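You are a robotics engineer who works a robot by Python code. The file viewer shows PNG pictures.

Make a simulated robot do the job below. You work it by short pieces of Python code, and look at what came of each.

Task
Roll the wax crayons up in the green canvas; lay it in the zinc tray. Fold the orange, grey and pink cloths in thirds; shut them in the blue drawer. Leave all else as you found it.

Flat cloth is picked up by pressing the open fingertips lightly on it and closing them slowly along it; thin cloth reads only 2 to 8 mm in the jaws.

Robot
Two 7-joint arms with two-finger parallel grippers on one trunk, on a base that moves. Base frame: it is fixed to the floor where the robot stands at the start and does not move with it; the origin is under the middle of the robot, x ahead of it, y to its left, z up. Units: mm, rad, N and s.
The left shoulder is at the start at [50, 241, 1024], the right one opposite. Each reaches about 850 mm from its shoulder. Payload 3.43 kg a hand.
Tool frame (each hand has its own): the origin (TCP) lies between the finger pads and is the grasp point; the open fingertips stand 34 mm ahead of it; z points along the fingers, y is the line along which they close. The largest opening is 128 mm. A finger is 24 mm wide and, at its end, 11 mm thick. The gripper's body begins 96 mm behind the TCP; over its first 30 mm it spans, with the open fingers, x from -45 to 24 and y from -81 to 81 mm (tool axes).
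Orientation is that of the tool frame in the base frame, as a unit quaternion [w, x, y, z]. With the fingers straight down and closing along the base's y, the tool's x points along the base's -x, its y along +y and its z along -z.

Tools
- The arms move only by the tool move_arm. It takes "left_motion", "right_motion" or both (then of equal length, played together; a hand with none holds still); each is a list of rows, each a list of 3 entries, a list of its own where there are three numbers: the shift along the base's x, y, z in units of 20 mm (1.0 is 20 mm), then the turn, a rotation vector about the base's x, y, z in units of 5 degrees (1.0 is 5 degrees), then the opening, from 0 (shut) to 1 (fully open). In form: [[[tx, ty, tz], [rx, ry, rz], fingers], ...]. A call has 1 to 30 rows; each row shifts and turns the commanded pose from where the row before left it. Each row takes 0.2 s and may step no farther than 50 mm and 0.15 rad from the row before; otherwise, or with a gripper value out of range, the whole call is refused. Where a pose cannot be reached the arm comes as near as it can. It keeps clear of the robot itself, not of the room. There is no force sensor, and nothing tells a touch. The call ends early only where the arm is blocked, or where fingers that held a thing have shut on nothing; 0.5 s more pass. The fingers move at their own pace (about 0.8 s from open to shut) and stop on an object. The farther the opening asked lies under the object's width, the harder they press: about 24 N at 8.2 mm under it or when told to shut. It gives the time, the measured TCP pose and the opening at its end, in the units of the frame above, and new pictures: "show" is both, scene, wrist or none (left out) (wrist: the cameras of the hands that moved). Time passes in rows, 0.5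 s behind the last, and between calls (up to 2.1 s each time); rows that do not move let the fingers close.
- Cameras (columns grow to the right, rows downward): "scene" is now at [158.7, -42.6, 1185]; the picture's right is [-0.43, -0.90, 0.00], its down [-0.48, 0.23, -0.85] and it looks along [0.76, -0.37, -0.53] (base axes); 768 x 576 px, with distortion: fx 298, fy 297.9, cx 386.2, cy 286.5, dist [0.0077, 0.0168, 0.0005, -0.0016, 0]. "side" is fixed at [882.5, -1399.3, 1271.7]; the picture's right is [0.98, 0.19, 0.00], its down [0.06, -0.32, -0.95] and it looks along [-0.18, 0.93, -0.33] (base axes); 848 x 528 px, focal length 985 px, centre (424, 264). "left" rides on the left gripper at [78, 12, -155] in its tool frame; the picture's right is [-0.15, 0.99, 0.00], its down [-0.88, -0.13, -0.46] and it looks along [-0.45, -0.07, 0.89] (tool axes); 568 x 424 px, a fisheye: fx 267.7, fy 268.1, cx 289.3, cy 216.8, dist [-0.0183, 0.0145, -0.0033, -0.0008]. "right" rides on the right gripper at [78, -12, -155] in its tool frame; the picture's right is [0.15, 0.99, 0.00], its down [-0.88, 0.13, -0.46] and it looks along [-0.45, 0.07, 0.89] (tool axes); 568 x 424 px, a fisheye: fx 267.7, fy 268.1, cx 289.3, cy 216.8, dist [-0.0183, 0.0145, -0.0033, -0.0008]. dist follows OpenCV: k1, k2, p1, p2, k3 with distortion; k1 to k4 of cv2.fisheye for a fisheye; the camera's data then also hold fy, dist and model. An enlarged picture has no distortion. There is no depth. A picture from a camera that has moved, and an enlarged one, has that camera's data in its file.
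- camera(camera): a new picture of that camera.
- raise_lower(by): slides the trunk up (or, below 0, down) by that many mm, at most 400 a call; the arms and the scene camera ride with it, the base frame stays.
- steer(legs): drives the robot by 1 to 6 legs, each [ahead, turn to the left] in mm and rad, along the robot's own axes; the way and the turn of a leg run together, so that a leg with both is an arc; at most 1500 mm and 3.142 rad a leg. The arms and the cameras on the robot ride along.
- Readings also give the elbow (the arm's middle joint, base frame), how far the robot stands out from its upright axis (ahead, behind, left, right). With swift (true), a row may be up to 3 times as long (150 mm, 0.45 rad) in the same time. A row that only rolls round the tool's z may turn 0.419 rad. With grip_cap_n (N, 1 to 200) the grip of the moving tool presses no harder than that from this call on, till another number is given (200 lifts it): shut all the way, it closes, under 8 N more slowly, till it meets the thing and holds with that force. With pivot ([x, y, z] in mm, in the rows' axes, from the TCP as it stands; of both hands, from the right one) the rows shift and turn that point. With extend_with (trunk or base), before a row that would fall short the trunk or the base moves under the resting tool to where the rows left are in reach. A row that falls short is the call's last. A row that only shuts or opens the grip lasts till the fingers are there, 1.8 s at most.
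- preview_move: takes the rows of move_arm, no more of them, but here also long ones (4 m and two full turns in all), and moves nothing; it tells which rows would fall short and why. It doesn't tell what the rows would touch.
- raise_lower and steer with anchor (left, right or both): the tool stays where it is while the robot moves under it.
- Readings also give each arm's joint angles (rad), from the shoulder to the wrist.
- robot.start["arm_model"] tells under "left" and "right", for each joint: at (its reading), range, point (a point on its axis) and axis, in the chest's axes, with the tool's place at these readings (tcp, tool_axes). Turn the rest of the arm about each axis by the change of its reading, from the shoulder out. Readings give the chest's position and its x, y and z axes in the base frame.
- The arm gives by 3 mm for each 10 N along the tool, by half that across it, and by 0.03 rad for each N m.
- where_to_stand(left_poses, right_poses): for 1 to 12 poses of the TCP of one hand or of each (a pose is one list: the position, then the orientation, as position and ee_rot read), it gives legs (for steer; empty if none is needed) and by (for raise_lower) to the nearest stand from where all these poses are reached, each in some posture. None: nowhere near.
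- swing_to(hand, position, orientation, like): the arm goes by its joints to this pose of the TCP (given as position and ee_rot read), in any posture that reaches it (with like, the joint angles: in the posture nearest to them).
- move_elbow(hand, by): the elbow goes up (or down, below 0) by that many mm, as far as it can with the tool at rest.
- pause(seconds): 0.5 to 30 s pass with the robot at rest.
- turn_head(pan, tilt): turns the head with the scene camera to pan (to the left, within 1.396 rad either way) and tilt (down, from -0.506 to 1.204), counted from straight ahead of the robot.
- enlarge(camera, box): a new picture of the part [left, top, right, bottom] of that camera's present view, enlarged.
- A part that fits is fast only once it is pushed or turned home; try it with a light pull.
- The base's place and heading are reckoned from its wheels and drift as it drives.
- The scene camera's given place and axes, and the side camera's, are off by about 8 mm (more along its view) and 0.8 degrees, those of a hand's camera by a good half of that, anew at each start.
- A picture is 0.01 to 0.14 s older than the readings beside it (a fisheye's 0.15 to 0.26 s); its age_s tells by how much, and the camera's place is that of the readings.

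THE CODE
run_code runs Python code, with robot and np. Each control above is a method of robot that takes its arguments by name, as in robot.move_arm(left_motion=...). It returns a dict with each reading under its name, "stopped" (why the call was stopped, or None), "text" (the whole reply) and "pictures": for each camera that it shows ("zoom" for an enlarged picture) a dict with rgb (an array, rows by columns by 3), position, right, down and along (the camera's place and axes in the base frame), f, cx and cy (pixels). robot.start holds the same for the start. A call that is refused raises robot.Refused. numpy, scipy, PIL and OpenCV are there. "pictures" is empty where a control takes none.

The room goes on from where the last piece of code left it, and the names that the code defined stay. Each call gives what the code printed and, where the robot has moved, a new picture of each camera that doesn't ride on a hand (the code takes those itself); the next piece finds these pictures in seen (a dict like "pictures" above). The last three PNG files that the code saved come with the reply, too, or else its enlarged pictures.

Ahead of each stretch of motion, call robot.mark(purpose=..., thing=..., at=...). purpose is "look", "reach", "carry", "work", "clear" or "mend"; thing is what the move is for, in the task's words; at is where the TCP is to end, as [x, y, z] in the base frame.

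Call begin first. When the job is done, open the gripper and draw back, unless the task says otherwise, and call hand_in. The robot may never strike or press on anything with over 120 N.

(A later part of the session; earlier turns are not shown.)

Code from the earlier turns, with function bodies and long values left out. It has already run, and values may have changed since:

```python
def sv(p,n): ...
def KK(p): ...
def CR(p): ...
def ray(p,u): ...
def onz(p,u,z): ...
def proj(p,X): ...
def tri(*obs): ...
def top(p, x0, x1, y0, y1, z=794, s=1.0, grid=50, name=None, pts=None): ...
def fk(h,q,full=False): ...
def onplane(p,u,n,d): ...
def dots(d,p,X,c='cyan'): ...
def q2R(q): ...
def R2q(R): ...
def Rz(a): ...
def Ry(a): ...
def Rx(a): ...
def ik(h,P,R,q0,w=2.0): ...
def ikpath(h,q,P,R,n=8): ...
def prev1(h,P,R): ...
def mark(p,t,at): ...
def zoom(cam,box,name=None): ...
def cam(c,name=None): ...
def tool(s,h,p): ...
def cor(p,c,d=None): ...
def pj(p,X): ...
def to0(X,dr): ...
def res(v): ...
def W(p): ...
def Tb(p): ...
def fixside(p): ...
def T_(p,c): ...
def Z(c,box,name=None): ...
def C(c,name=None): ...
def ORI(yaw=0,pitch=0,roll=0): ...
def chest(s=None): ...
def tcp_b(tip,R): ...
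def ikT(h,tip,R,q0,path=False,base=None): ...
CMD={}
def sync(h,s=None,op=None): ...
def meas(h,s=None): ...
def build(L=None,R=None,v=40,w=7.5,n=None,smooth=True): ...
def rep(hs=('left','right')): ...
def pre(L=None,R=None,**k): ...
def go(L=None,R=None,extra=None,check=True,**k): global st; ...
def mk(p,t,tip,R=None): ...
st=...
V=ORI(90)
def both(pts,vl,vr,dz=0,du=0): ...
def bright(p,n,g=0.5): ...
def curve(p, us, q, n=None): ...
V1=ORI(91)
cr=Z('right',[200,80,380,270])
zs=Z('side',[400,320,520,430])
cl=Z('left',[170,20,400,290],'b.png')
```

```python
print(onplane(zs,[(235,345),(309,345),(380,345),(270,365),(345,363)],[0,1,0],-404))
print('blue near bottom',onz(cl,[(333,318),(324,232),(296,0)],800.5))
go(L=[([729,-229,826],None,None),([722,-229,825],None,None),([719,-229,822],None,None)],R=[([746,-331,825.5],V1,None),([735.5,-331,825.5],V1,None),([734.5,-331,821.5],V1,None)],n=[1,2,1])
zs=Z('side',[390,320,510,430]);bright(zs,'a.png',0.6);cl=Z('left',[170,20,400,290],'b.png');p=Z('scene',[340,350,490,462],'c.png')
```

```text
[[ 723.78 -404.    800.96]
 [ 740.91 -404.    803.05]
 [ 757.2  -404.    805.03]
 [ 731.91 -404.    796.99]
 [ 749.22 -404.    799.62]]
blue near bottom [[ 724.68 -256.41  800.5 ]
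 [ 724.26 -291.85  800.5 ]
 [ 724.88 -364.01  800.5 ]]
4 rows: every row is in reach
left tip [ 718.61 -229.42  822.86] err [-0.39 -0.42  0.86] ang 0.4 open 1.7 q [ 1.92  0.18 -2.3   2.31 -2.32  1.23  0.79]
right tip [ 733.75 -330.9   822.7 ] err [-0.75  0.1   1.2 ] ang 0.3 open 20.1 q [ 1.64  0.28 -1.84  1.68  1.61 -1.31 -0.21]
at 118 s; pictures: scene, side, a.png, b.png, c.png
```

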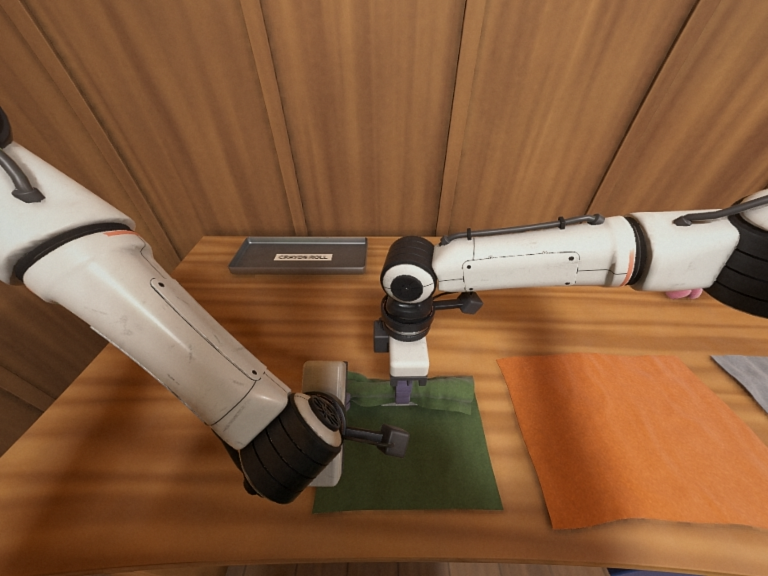

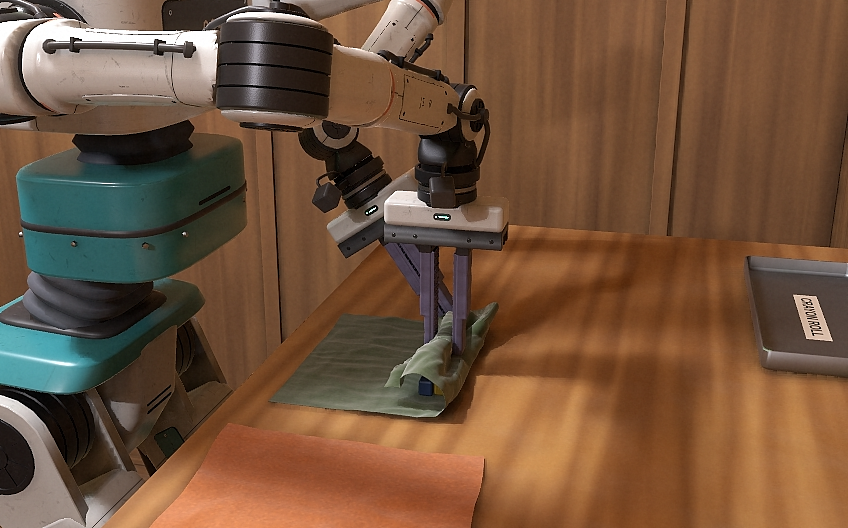

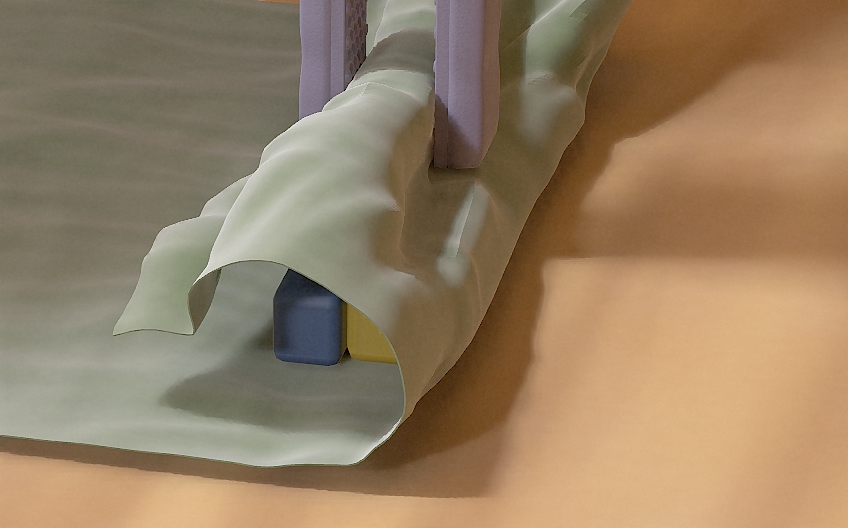

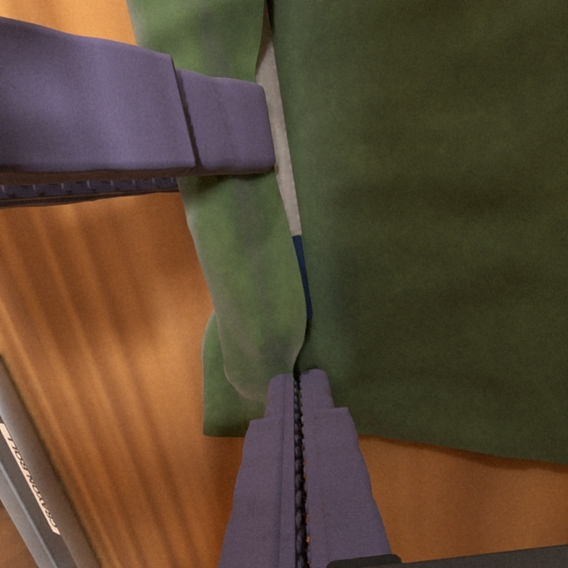

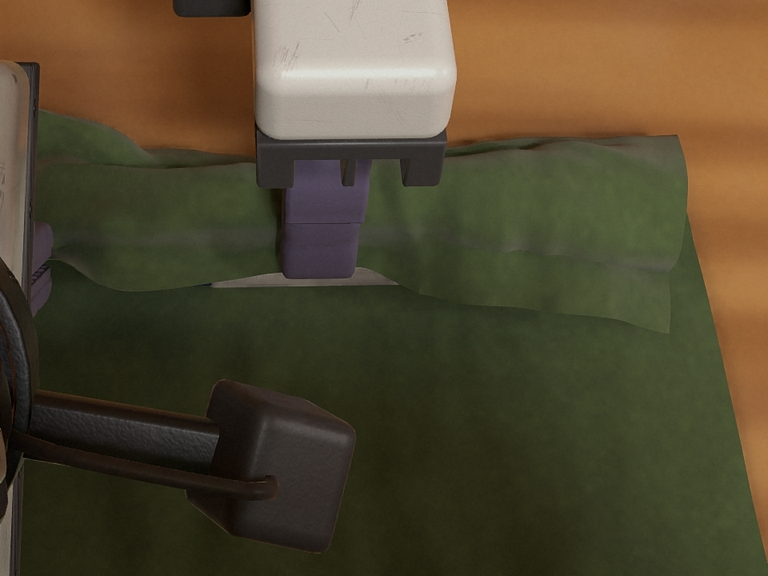

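```python
mk('work','green canvas',[747,-331,803.5],V1)
go(R=[([734.5,-331,824],V1,28),([740.5,-331,825],V1,40),([747,-331,825],V1,52),([747,-331,814],V1,52)],n=[1,1,2,2],extra=dict(grip_cap_n=200),smooth=False)
if meas('right')[0][2]<816:
    go(R=[([747,-331,803.5],V1,52)],n=[2],check=False)
zs=Z('side',[390,320,510,430]);bright(zs,'a.png',0.6);cl=Z('left',[170,20,400,290],'b.png');cr=Z('right',[200,80,380,270],'c.png')
```

```text
6 rows: every row is in reach
right tip [ 745.73 -330.2   814.7 ] err [-1.27  0.8   0.7 ] ang 0.3 open 52.2 q [ 1.63  0.26 -1.85  1.63  1.62 -1.3  -0.25]
right tip [ 746.19 -331.07  803.4 ] err [-0.81 -0.07 -0.1 ] ang 0.3 open 52.2 q [ 1.61  0.26 -1.87  1.62  1.6  -1.28 -0.25]
at 121 s; pictures: scene, side, a.png, b.png, c.png
```

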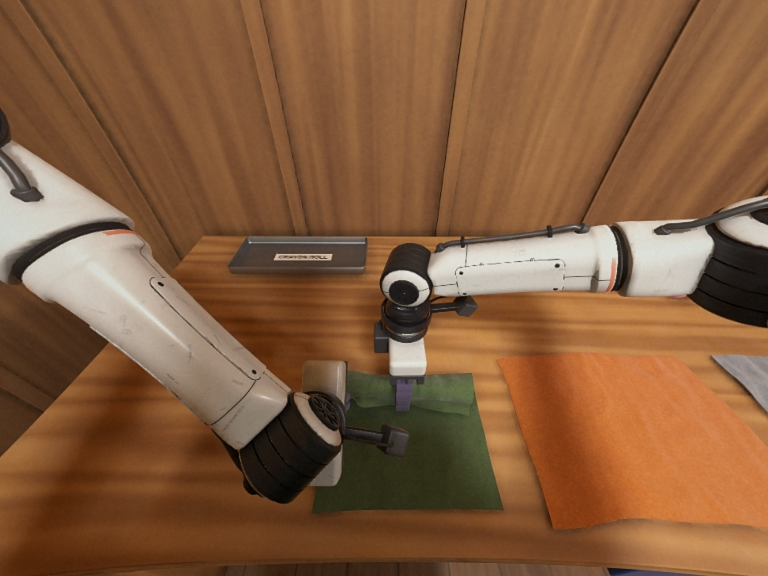

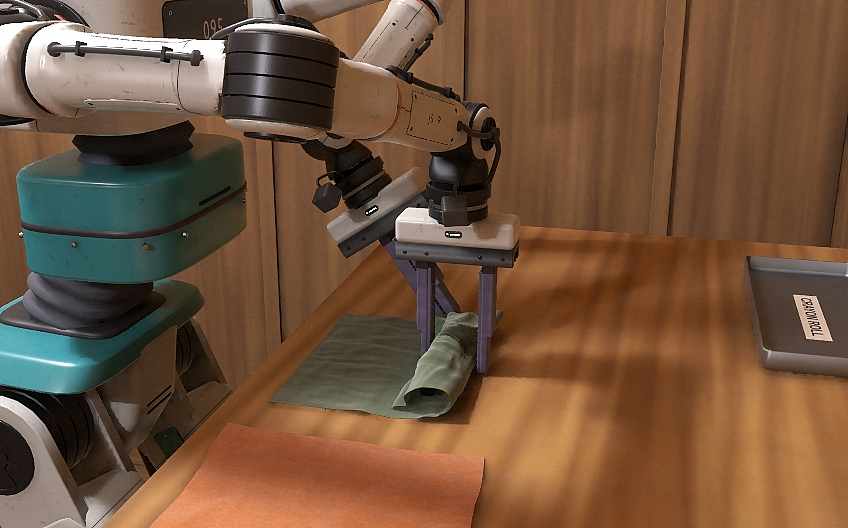

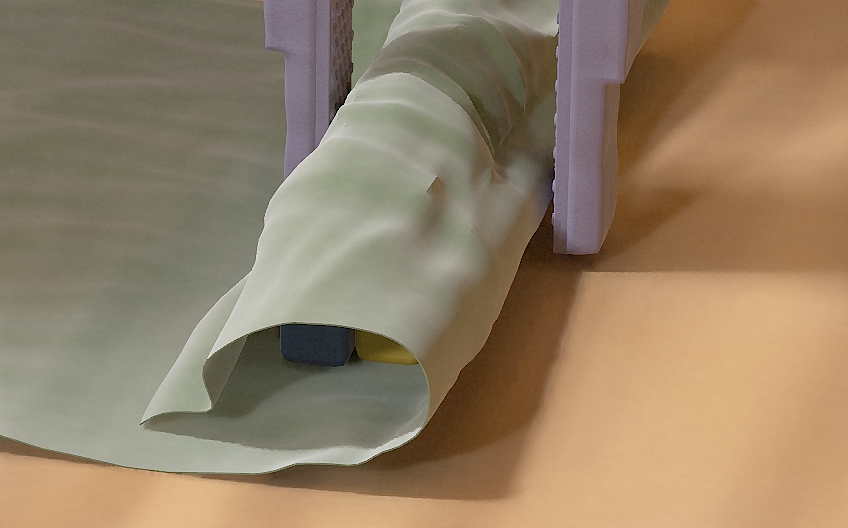

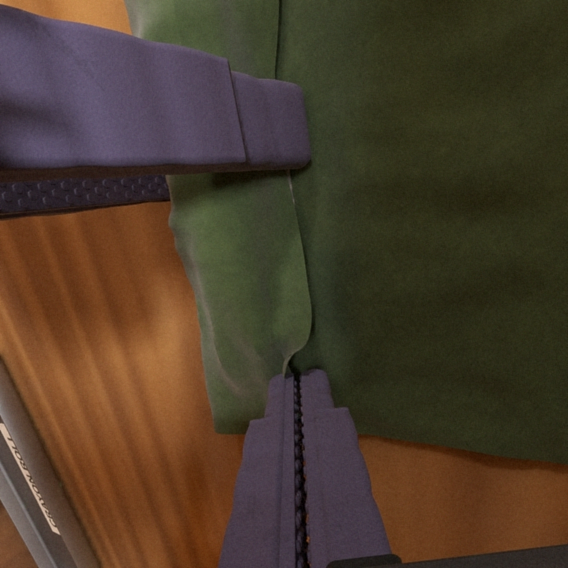

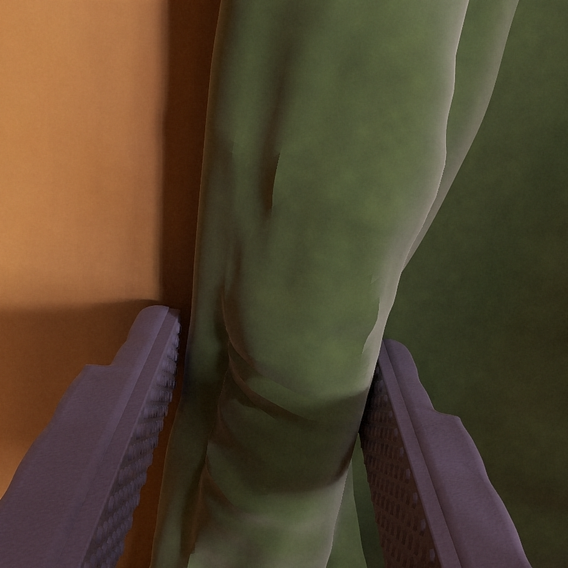

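```python
go(R=[([743.5,-331,803.5],V1,44),([742,-331,803.5],V1,36),(None,None,0)],n=[2,2,1],extra=dict(grip_cap_n=14),smooth=False)
print(st['right_opening'])
mk('clear','green canvas',[745,-120,900],V)
go(L=[(None,None,18),([700,-222,850],ORI(90,32),24),([740,-130,890],ORI(90,5),56)],n=[1,2,5])
zs=Z('side',[380,290,560,440]);bright(zs,'a.png',0.7);cl=Z('left',[170,20,400,290],'b.png');p=Z('scene',[310,330,500,472],'c.png')
```

```text
5 rows: every row is in reach
right tip [ 741.71 -330.72  804.6 ] err [-0.29  0.28  1.1 ] ang 0.3 open 33.7 q [ 1.61  0.27 -1.86  1.64  1.59 -1.28 -0.23]
33.7
8 rows: every row is in reach
left tip [ 739.46 -130.66  890.72] err [-0.54 -0.66  0.72] ang 0.4 open 55.6 q [ 2.1   0.67 -2.19  2.   -1.37  1.13 -0.39]
at 125 s; pictures: scene, side, a.png, b.png, c.png
```

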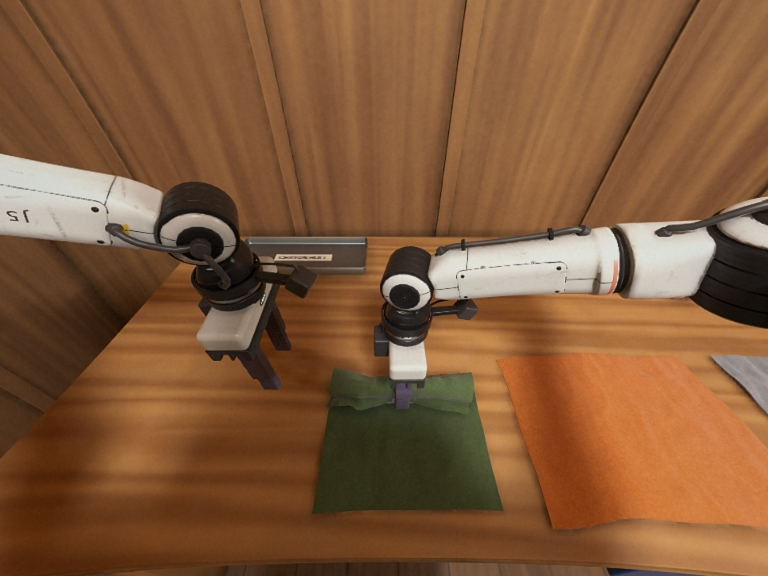

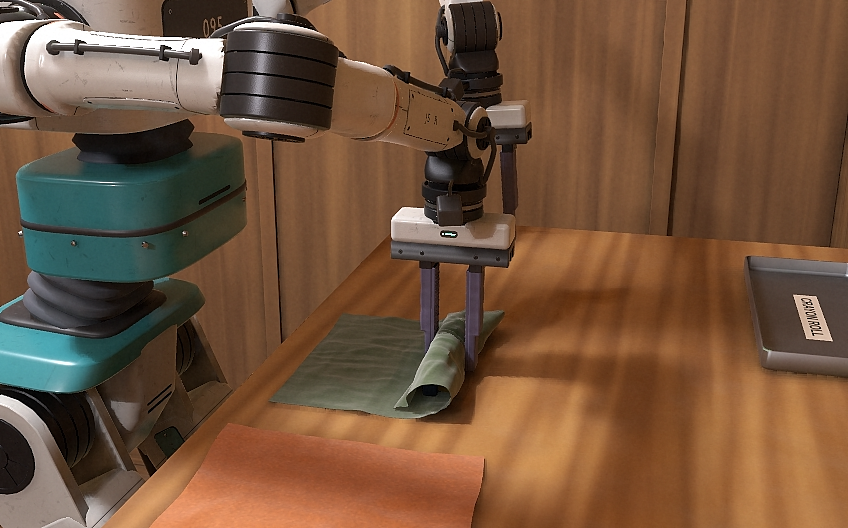

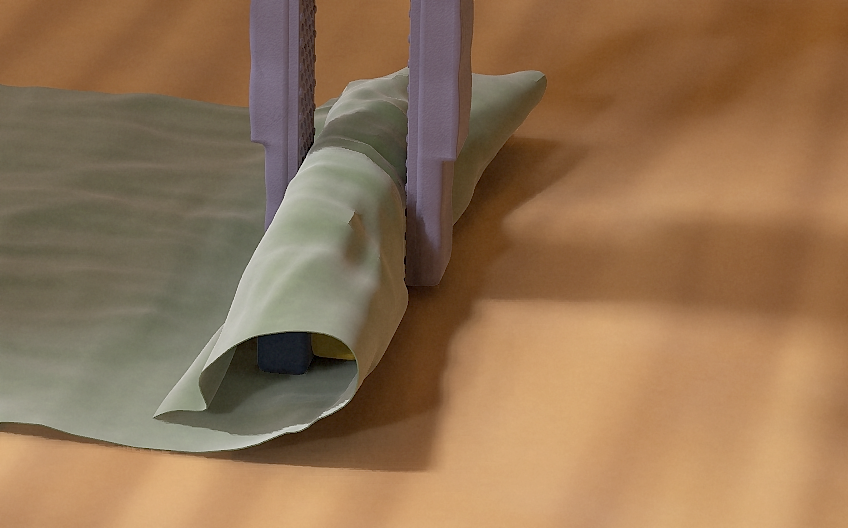

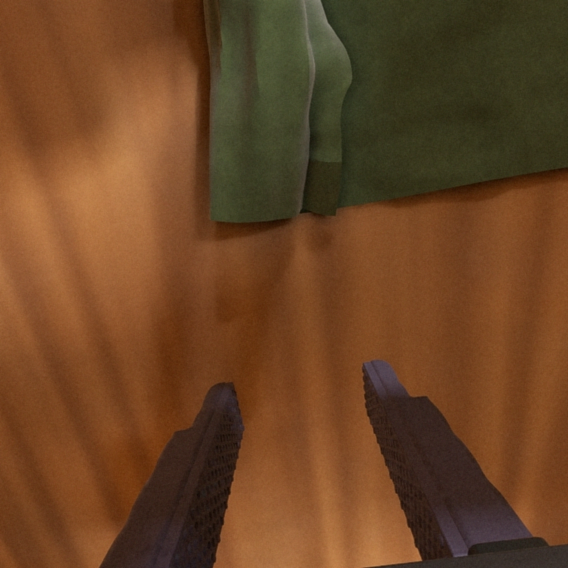

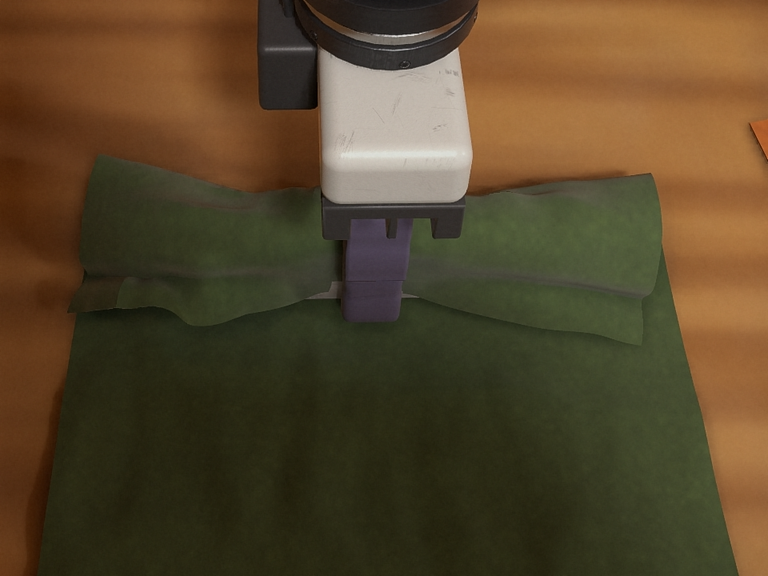

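```python
def about(c,pitch,depth,v,op=None,yaw=90,back=0):
    "pose whose fingertips reach `depth` past the roll's centre c=(u,z)"
    R_=ORI(yaw,pitch);return (np.array([c[0],v,c[1]])+(depth-back)*R_[:,2],R_,op)
CEN=(790,843)
Rp=[about((748,826),8,14,-331),about((768,837),32,14,-331),about(CEN,66,14,-331)]
Lp=[([755,-125,892],ORI(90,0),58),([785,-125,895],ORI(90,-10),58),about(CEN,-24,14,-140,58,back=62)]
mk('work','green canvas',Rp[-1][0],Rp[-1][1])
go(L=Lp,R=Rp,n=[2,4,6])
zs=Z('side',[410,270,610,440]);bright(zs,'a.png',0.7);cl=Z('left',[170,20,400,290],'b.png');p=Z('scene',[300,310,500,460],'c.png')
```

```text
12 rows: every row is in reach
left tip [ 808.93 -140.88  887.72] err [-0.59 -0.88  0.87] ang 0.4 open 58.7 q [ 1.75  0.26 -2.09  0.92 -0.91  1.68 -1.02]
right tip [ 801.73 -330.81  837.93] err [-1.06  0.19  0.62] ang 0.5 open 33.8 q [ 1.56  0.02 -2.32  2.04  0.28 -1.72  0.83]
at 128 s; pictures: scene, side, a.png, b.png, c.png
```

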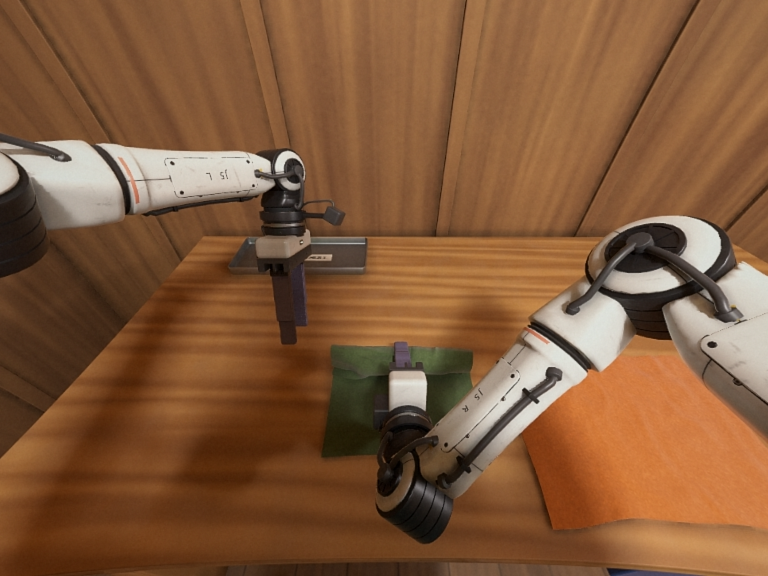

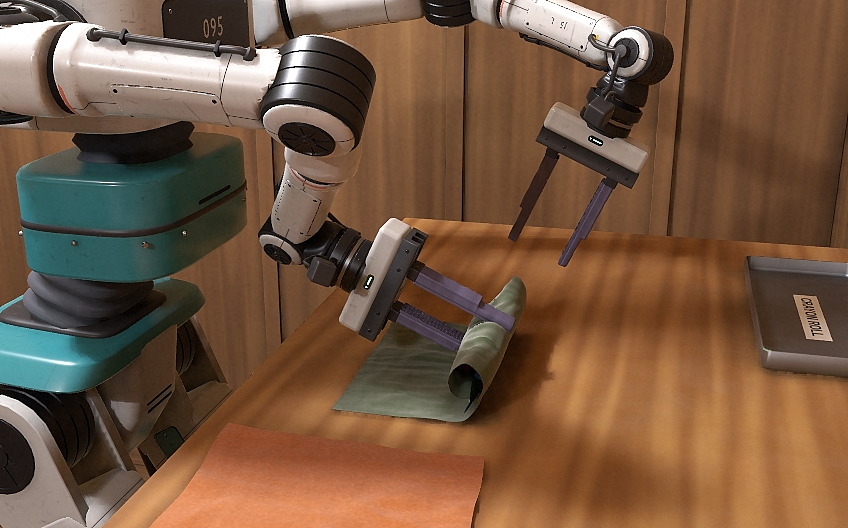

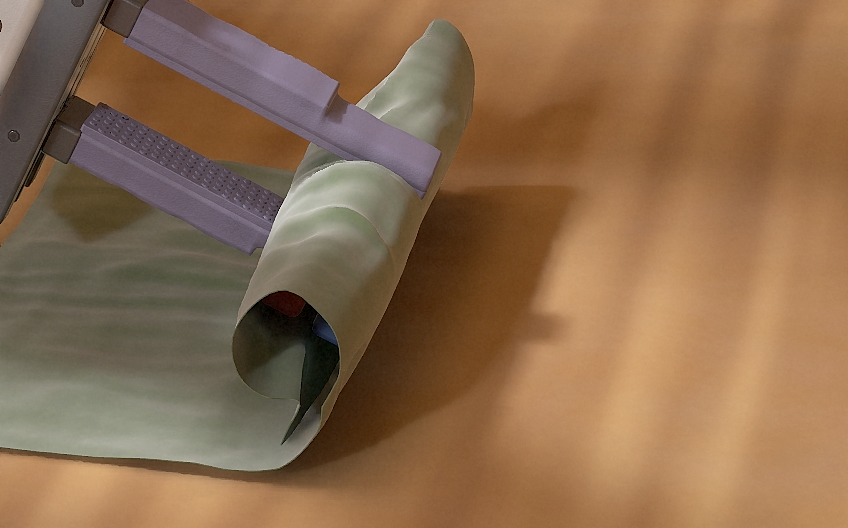

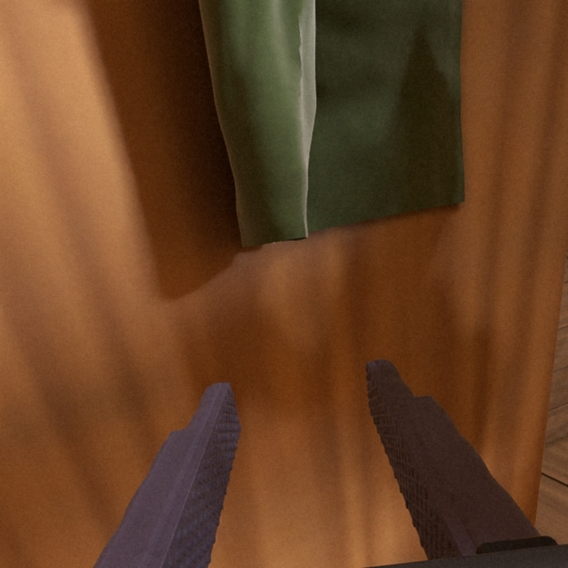

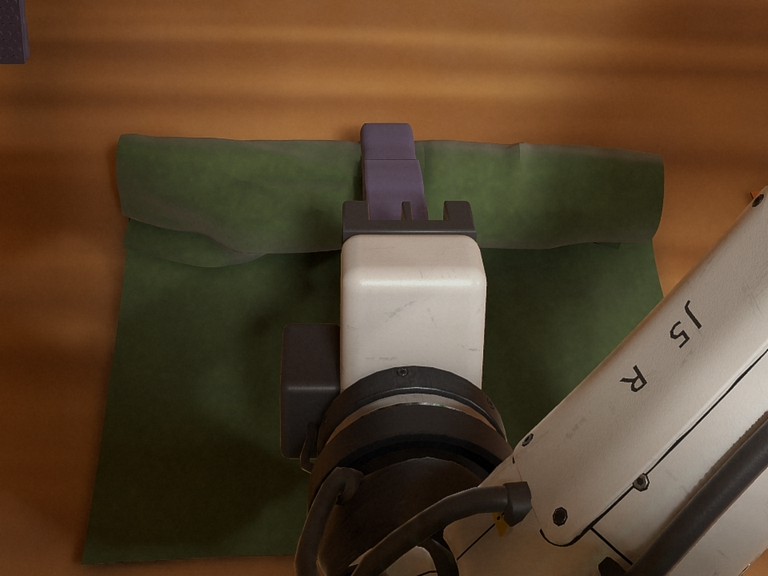

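```python
CEN=(789.3,843.6)
Lp=[about(CEN,-24,18,-250,58,back=62),about(CEN,-24,18,-296,58,back=48),about(CEN,-24,18,-296,58)]
mk('reach','green canvas',Lp[-1][0],Lp[-1][1])
go(L=Lp,n=[3,2,4])
go(L=[(None,None,0)],n=[1],extra=dict(grip_cap_n=14),check=False)
zs=Z('side',[410,270,610,440]);bright(zs,'a.png',0.7);cl=Z('left',[170,20,400,290],'b.png')
```

```text
9 rows: every row is in reach
left tip [ 782.42 -296.53  827.56] err [ 0.44 -0.53  0.41] ang 0.2 open 58.7 q [ 1.6  -0.1  -2.06  0.71 -0.88  1.59 -0.86]
left tip [ 781.46 -296.86  828.04] err [-0.52 -0.86  0.89] ang 0.4 open 37.6 q [ 1.6  -0.1  -2.06  0.7  -0.88  1.6  -0.86]
at 133 s; pictures: scene, side, a.png, b.png
```

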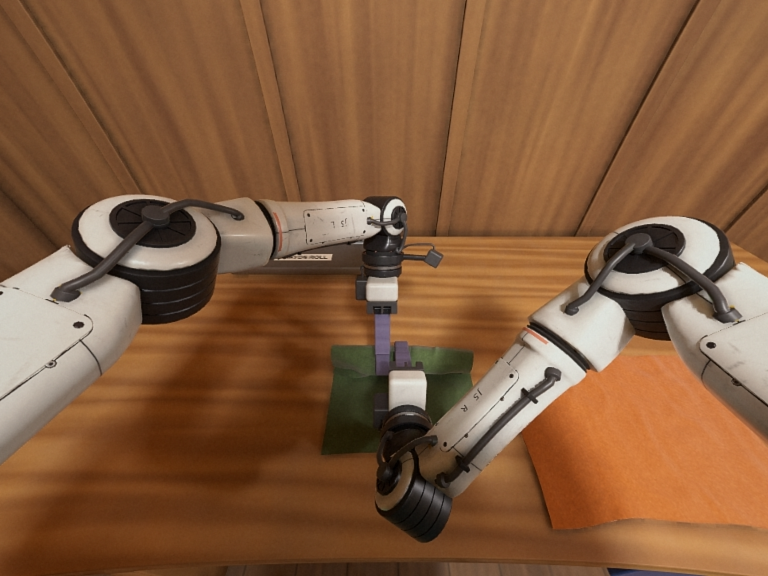

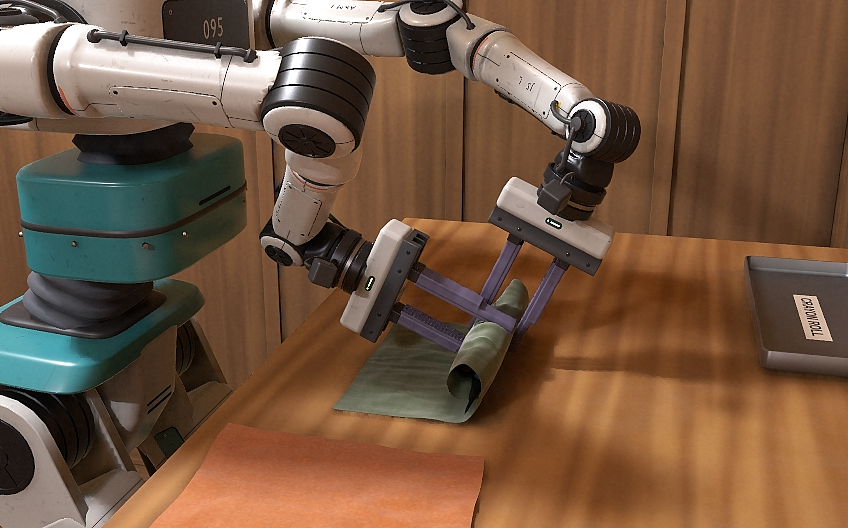

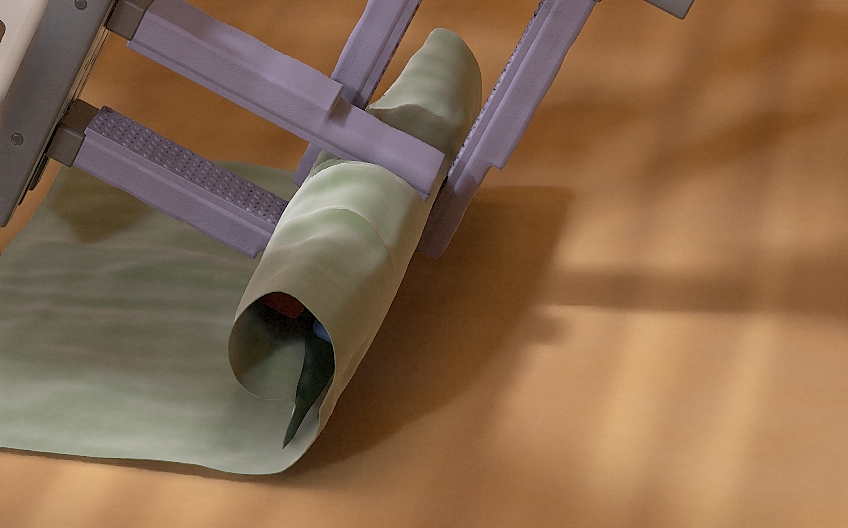

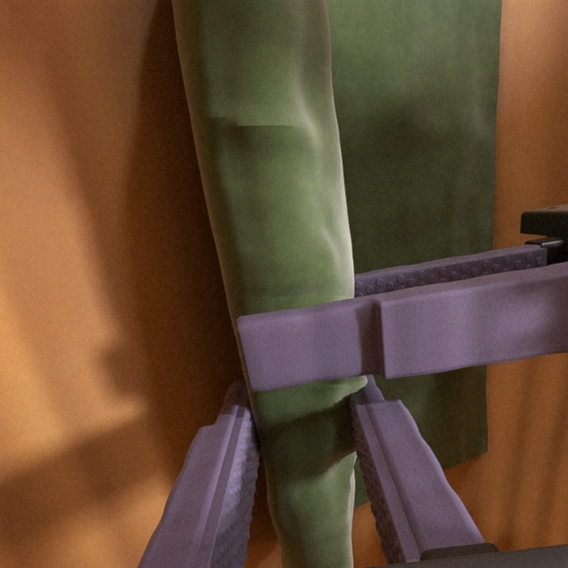

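```python
mk('work','green canvas',about(CEN,66,18,-296)[0],ORI(90,66))
go(R=[(None,None,48),about(CEN,64,14,-345,52,back=46)],n=[1,3])
CEN2=(789.3,846)
Rp=[about(CEN,50,14,-480,60,back=62),about(CEN,15,14,-500,60,back=66),about(CEN2,-24,18,-480,60,back=62)]
Lp=[about(CEN,-12,18,-296),about((789.3,844),25,18,-296),about(CEN2,66,18,-296)]
go(L=Lp,R=Rp,n=[4,5,6])
zs=Z('side',[410,270,610,440]);bright(zs,'a.png',0.7);cr=Z('right',[170,60,400,290],'b.png');p=Z('scene',[300,310,500,460],'c.png')
```

```text
4 rows: every row is in reach
right tip [ 759.62 -344.95  858.09] err [-0.91  0.05  0.46] ang 0.2 open 51.9 q [ 1.59  0.04 -2.29  2.22  0.33 -1.84  0.86]
15 rows: right hand would fall short: row 4 (row 4: joint 4 at its end (1 is at the shoulder); short by 10.0 mm and 0.035 rad; another posture of the arm reaches the last pose; with extend_with the robot looks for a place from which the rows are in reach)
Traceback (most recent call last):
  File "code55", line 6, in <module>
    go(L=Lp,R=Rp,n=[4,5,6])
    ~~^^^^^^^^^^^^^^^^^^^^^
  File "code16", line 57, in go
    if check and not pre(L,R,**k): raise RuntimeError('out of reach')
                                   ^^^^^^^^^^^^^^^^^^^^^^^^^^^^^^^^^^
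RuntimeError: out of reach
at 135 s; pictures: scene, side
```

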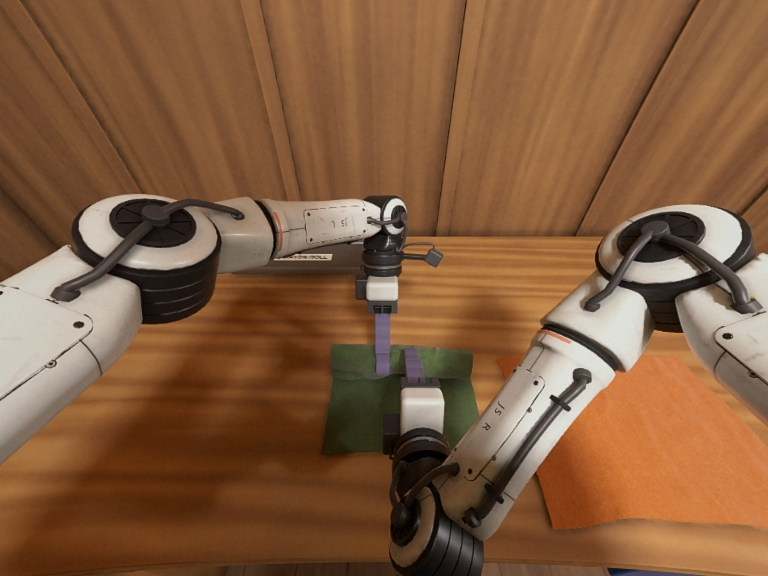

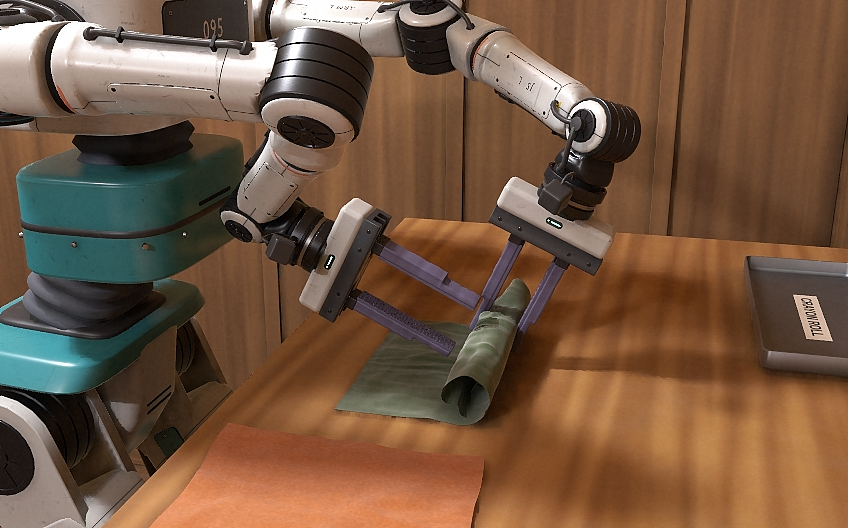

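```python
zs=Z('side',[420,270,560,440]);bright(zs,'c.png',0.6)
Rp=[about((789,850),42,14,-470,60,back=58),about(CEN,10,14,-500,60,back=66),about(CEN2,-24,18,-480,60,back=62)]
Lp=[about(CEN,-14,18,-296),about((789.3,844),22,18,-296),about(CEN2,66,18,-296)]
print(pre(L=Lp,R=Rp,n=[4,5,6]))
```

```text
15 rows: every row is in reach
True
at 135 s; pictures: scene, side, c.png
```

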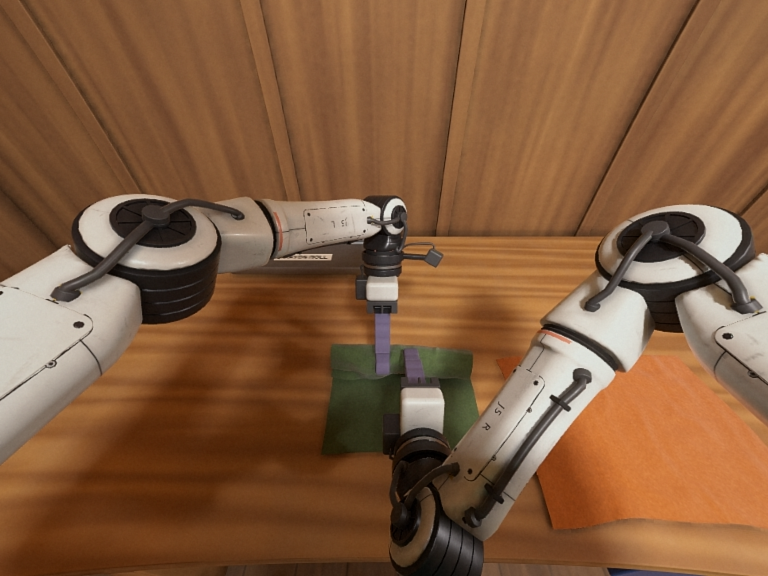

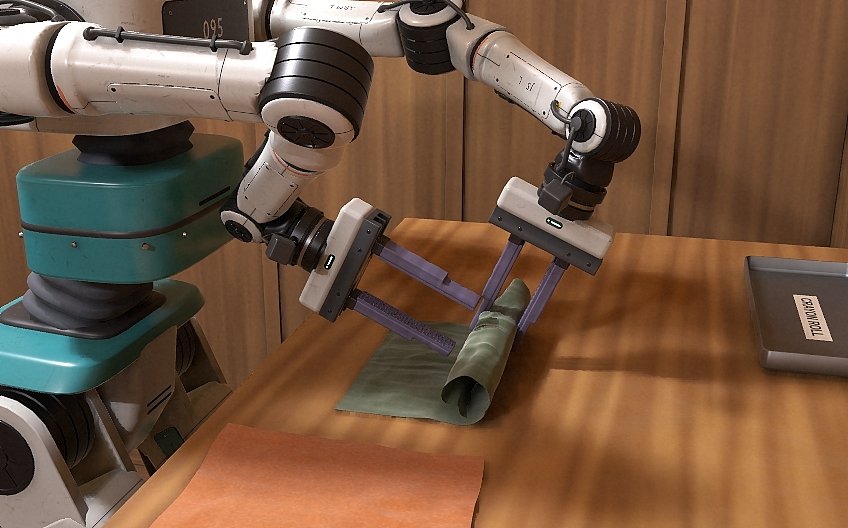

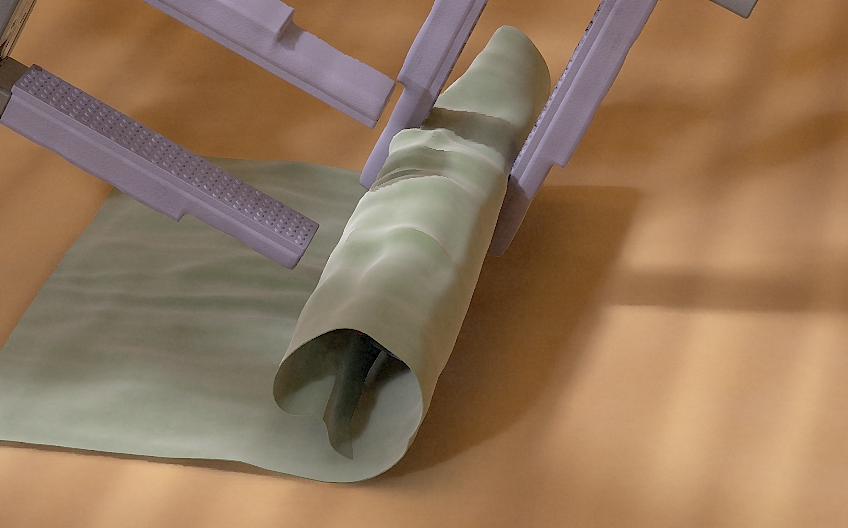

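```python
Rp=[about((789,850),42,14,-470,60,back=58),about(CEN,20,14,-500,60,back=66),about(CEN,-2,14,-500,60,back=66),about(CEN2,-24,18,-480,62,back=62)]
Lp=[about((789,832),-14,18,-296),about((787,821.5),3,18,-296),about((788,834),28,18,-296),about(CEN2,66,18,-296)]
go(L=Lp,R=Rp,n=[4,3,4,6])
zs=Z('side',[410,270,610,440]);bright(zs,'a.png',0.7);cr=Z('right',[170,60,400,290],'b.png');p=Z('scene',[300,310,500,460],'c.png')
```

```text
17 rows: every row is in reach
left tip [ 805.88 -296.9   839.17] err [ 0.14 -0.9   0.49] ang 0.4 open 35.9 q [ 1.73 -0.2  -2.44  1.98 -2.64  1.61  1.05]
right tip [ 806.3  -479.46  886.67] err [-0.9   0.54  0.47] ang 0.3 open 60.9 q [ 1.74  0.3  -2.04  0.94  2.18 -1.7  -1.03]
at 139 s; pictures: scene, side, a.png, b.png, c.png
```

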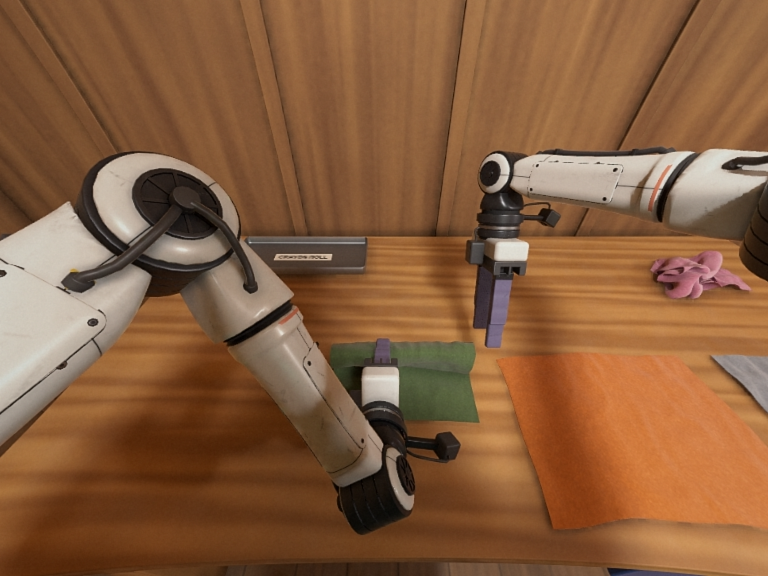

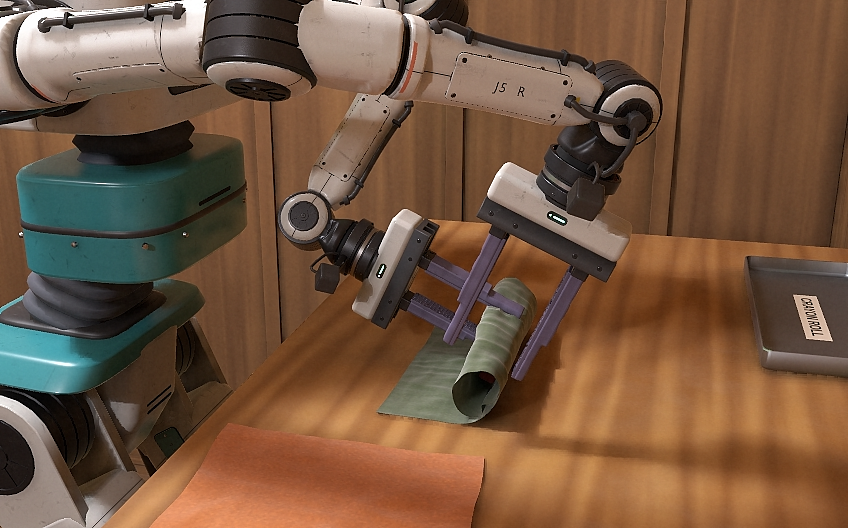

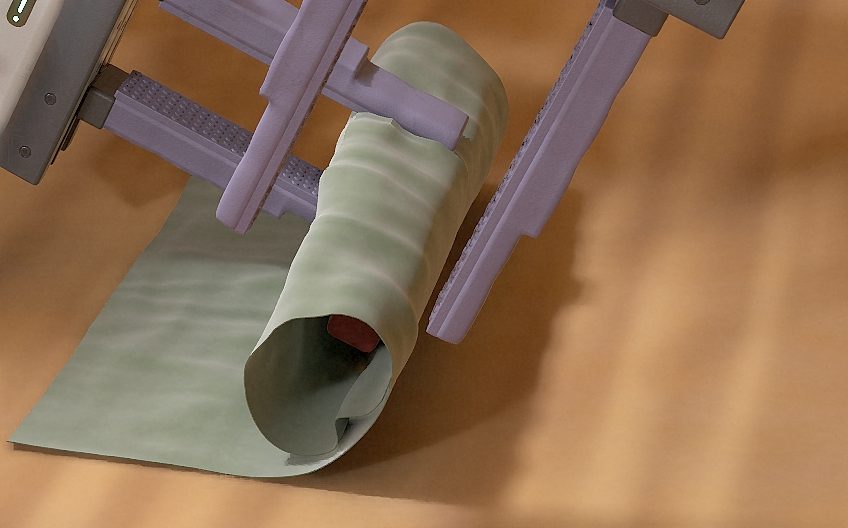

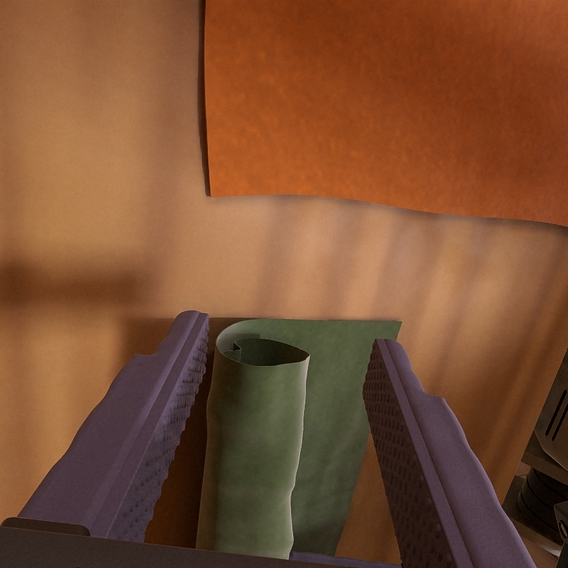

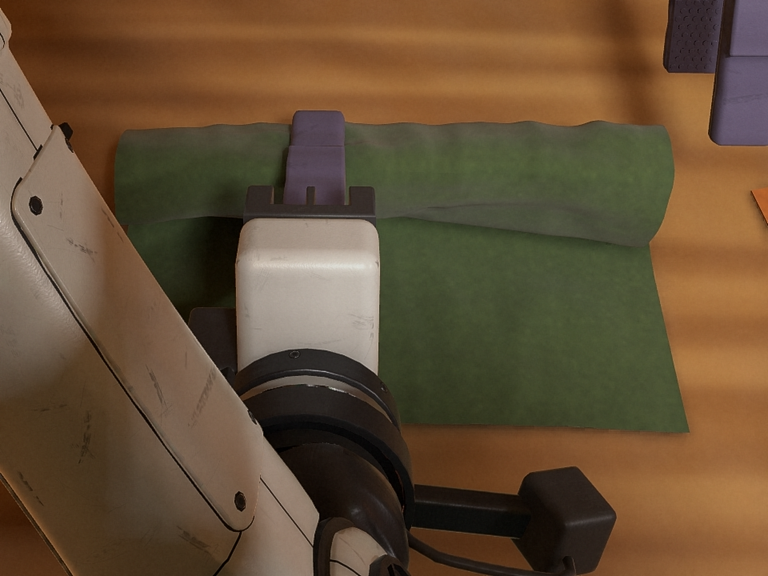

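```python
vR=-352
Rp=[about(CEN2,-24,18,-400,62,back=60),about(CEN2,-24,18,vR,62,back=48),about(CEN2,-24,19,vR,62)]
mk('reach','green canvas',Rp[-1][0],Rp[-1][1])
go(R=Rp,n=[2,2,4])
assert np.linalg.norm(meas('right')[0]-CMD['right'][0])<3
go(R=[(None,None,0)],n=[1],extra=dict(grip_cap_n=18),check=False)
zs=Z('side',[410,270,610,440]);bright(zs,'a.png',0.7);cr=Z('right',[170,60,400,290],'b.png')
```

```text
9 rows: every row is in reach
right tip [ 781.04 -352.1   828.8 ] err [-0.53 -0.1   0.16] ang 0.2 open 60.9 q [ 1.61  0.03 -2.03  0.87  2.2  -1.57 -0.85]
right tip [ 781.98 -352.58  828.94] err [ 0.41 -0.58  0.3 ] ang 0.3 open 34.2 q [ 1.61  0.03 -2.02  0.86  2.2  -1.57 -0.85]
at 143 s; pictures: scene, side, a.png, b.png
```

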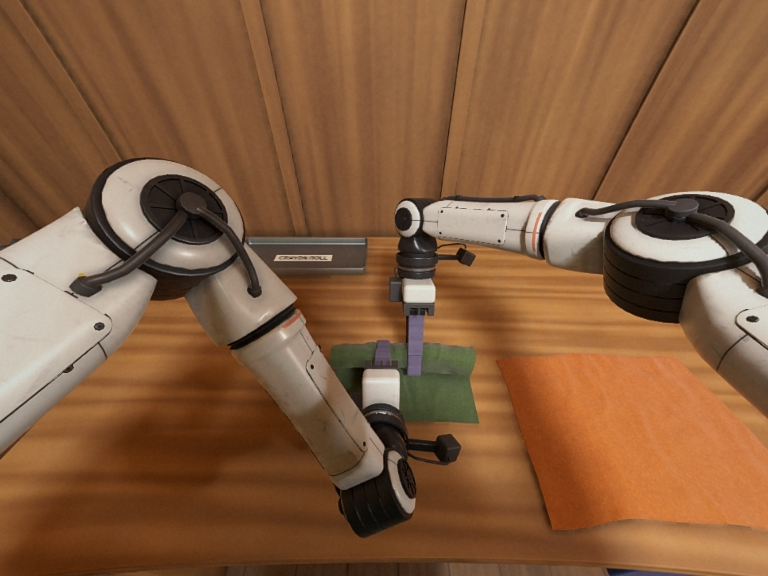

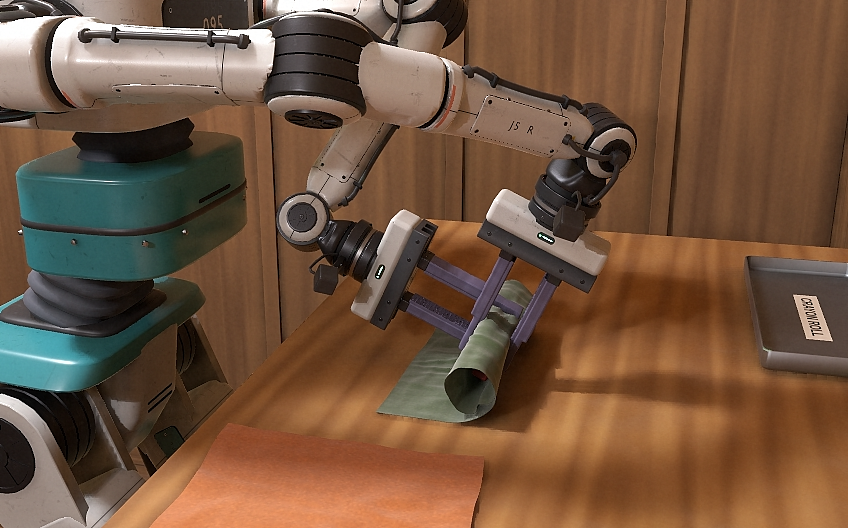

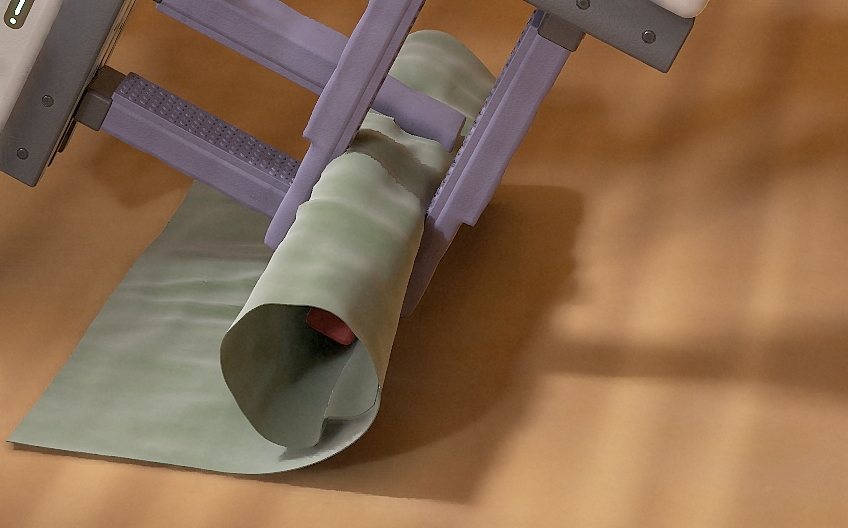

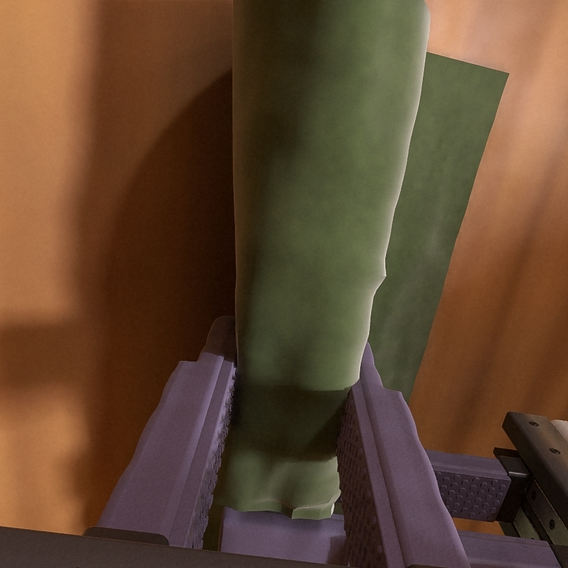

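```python
mk('work','green canvas',about(CEN2,66,19,vR)[0],ORI(90,66))
go(L=[(None,None,48),about(CEN2,63,18,-285,52,back=48)],n=[1,3])
Lp=[about((789,850),42,14,-160,60,back=58),about(CEN,20,14,-140,60,back=66),about(CEN,-2,14,-140,60,back=66),about(CEN2,-24,18,-160,62,back=62)]
Rp=[about((789,834),-14,19,vR),about((787,822.5),3,19,vR),about((788,835),28,19,vR),about(CEN2,66,19,vR)]
go(L=Lp,R=Rp,n=[4,3,4,6])
zs=Z('side',[410,270,610,440]);bright(zs,'a.png',0.7);cl=Z('left',[170,20,400,290],'b.png');p=Z('scene',[300,310,500,460],'c.png')
```

```text
4 rows: every row is in reach
left tip [ 762.97 -285.6   860.94] err [ 0.4  -0.6   1.32] ang 0.2 open 52.0 q [ 1.77 -0.18 -2.37  2.15 -2.57  1.71  1.07]
17 rows: every row is in reach
left tip [ 806.79 -160.55  886.8 ] err [-0.4  -0.55  0.6 ] ang 0.3 open 61.0 q [ 1.74  0.24 -2.05  0.93 -0.93  1.67 -0.98]
right tip [ 806.65 -351.56  838.33] err [-0.    0.44  0.06] ang 0.3 open 19.7 q [ 1.6   0.05 -2.39  2.06  0.27 -1.69  0.88]
at 149 s; pictures: scene, side, a.png, b.png, c.png
```

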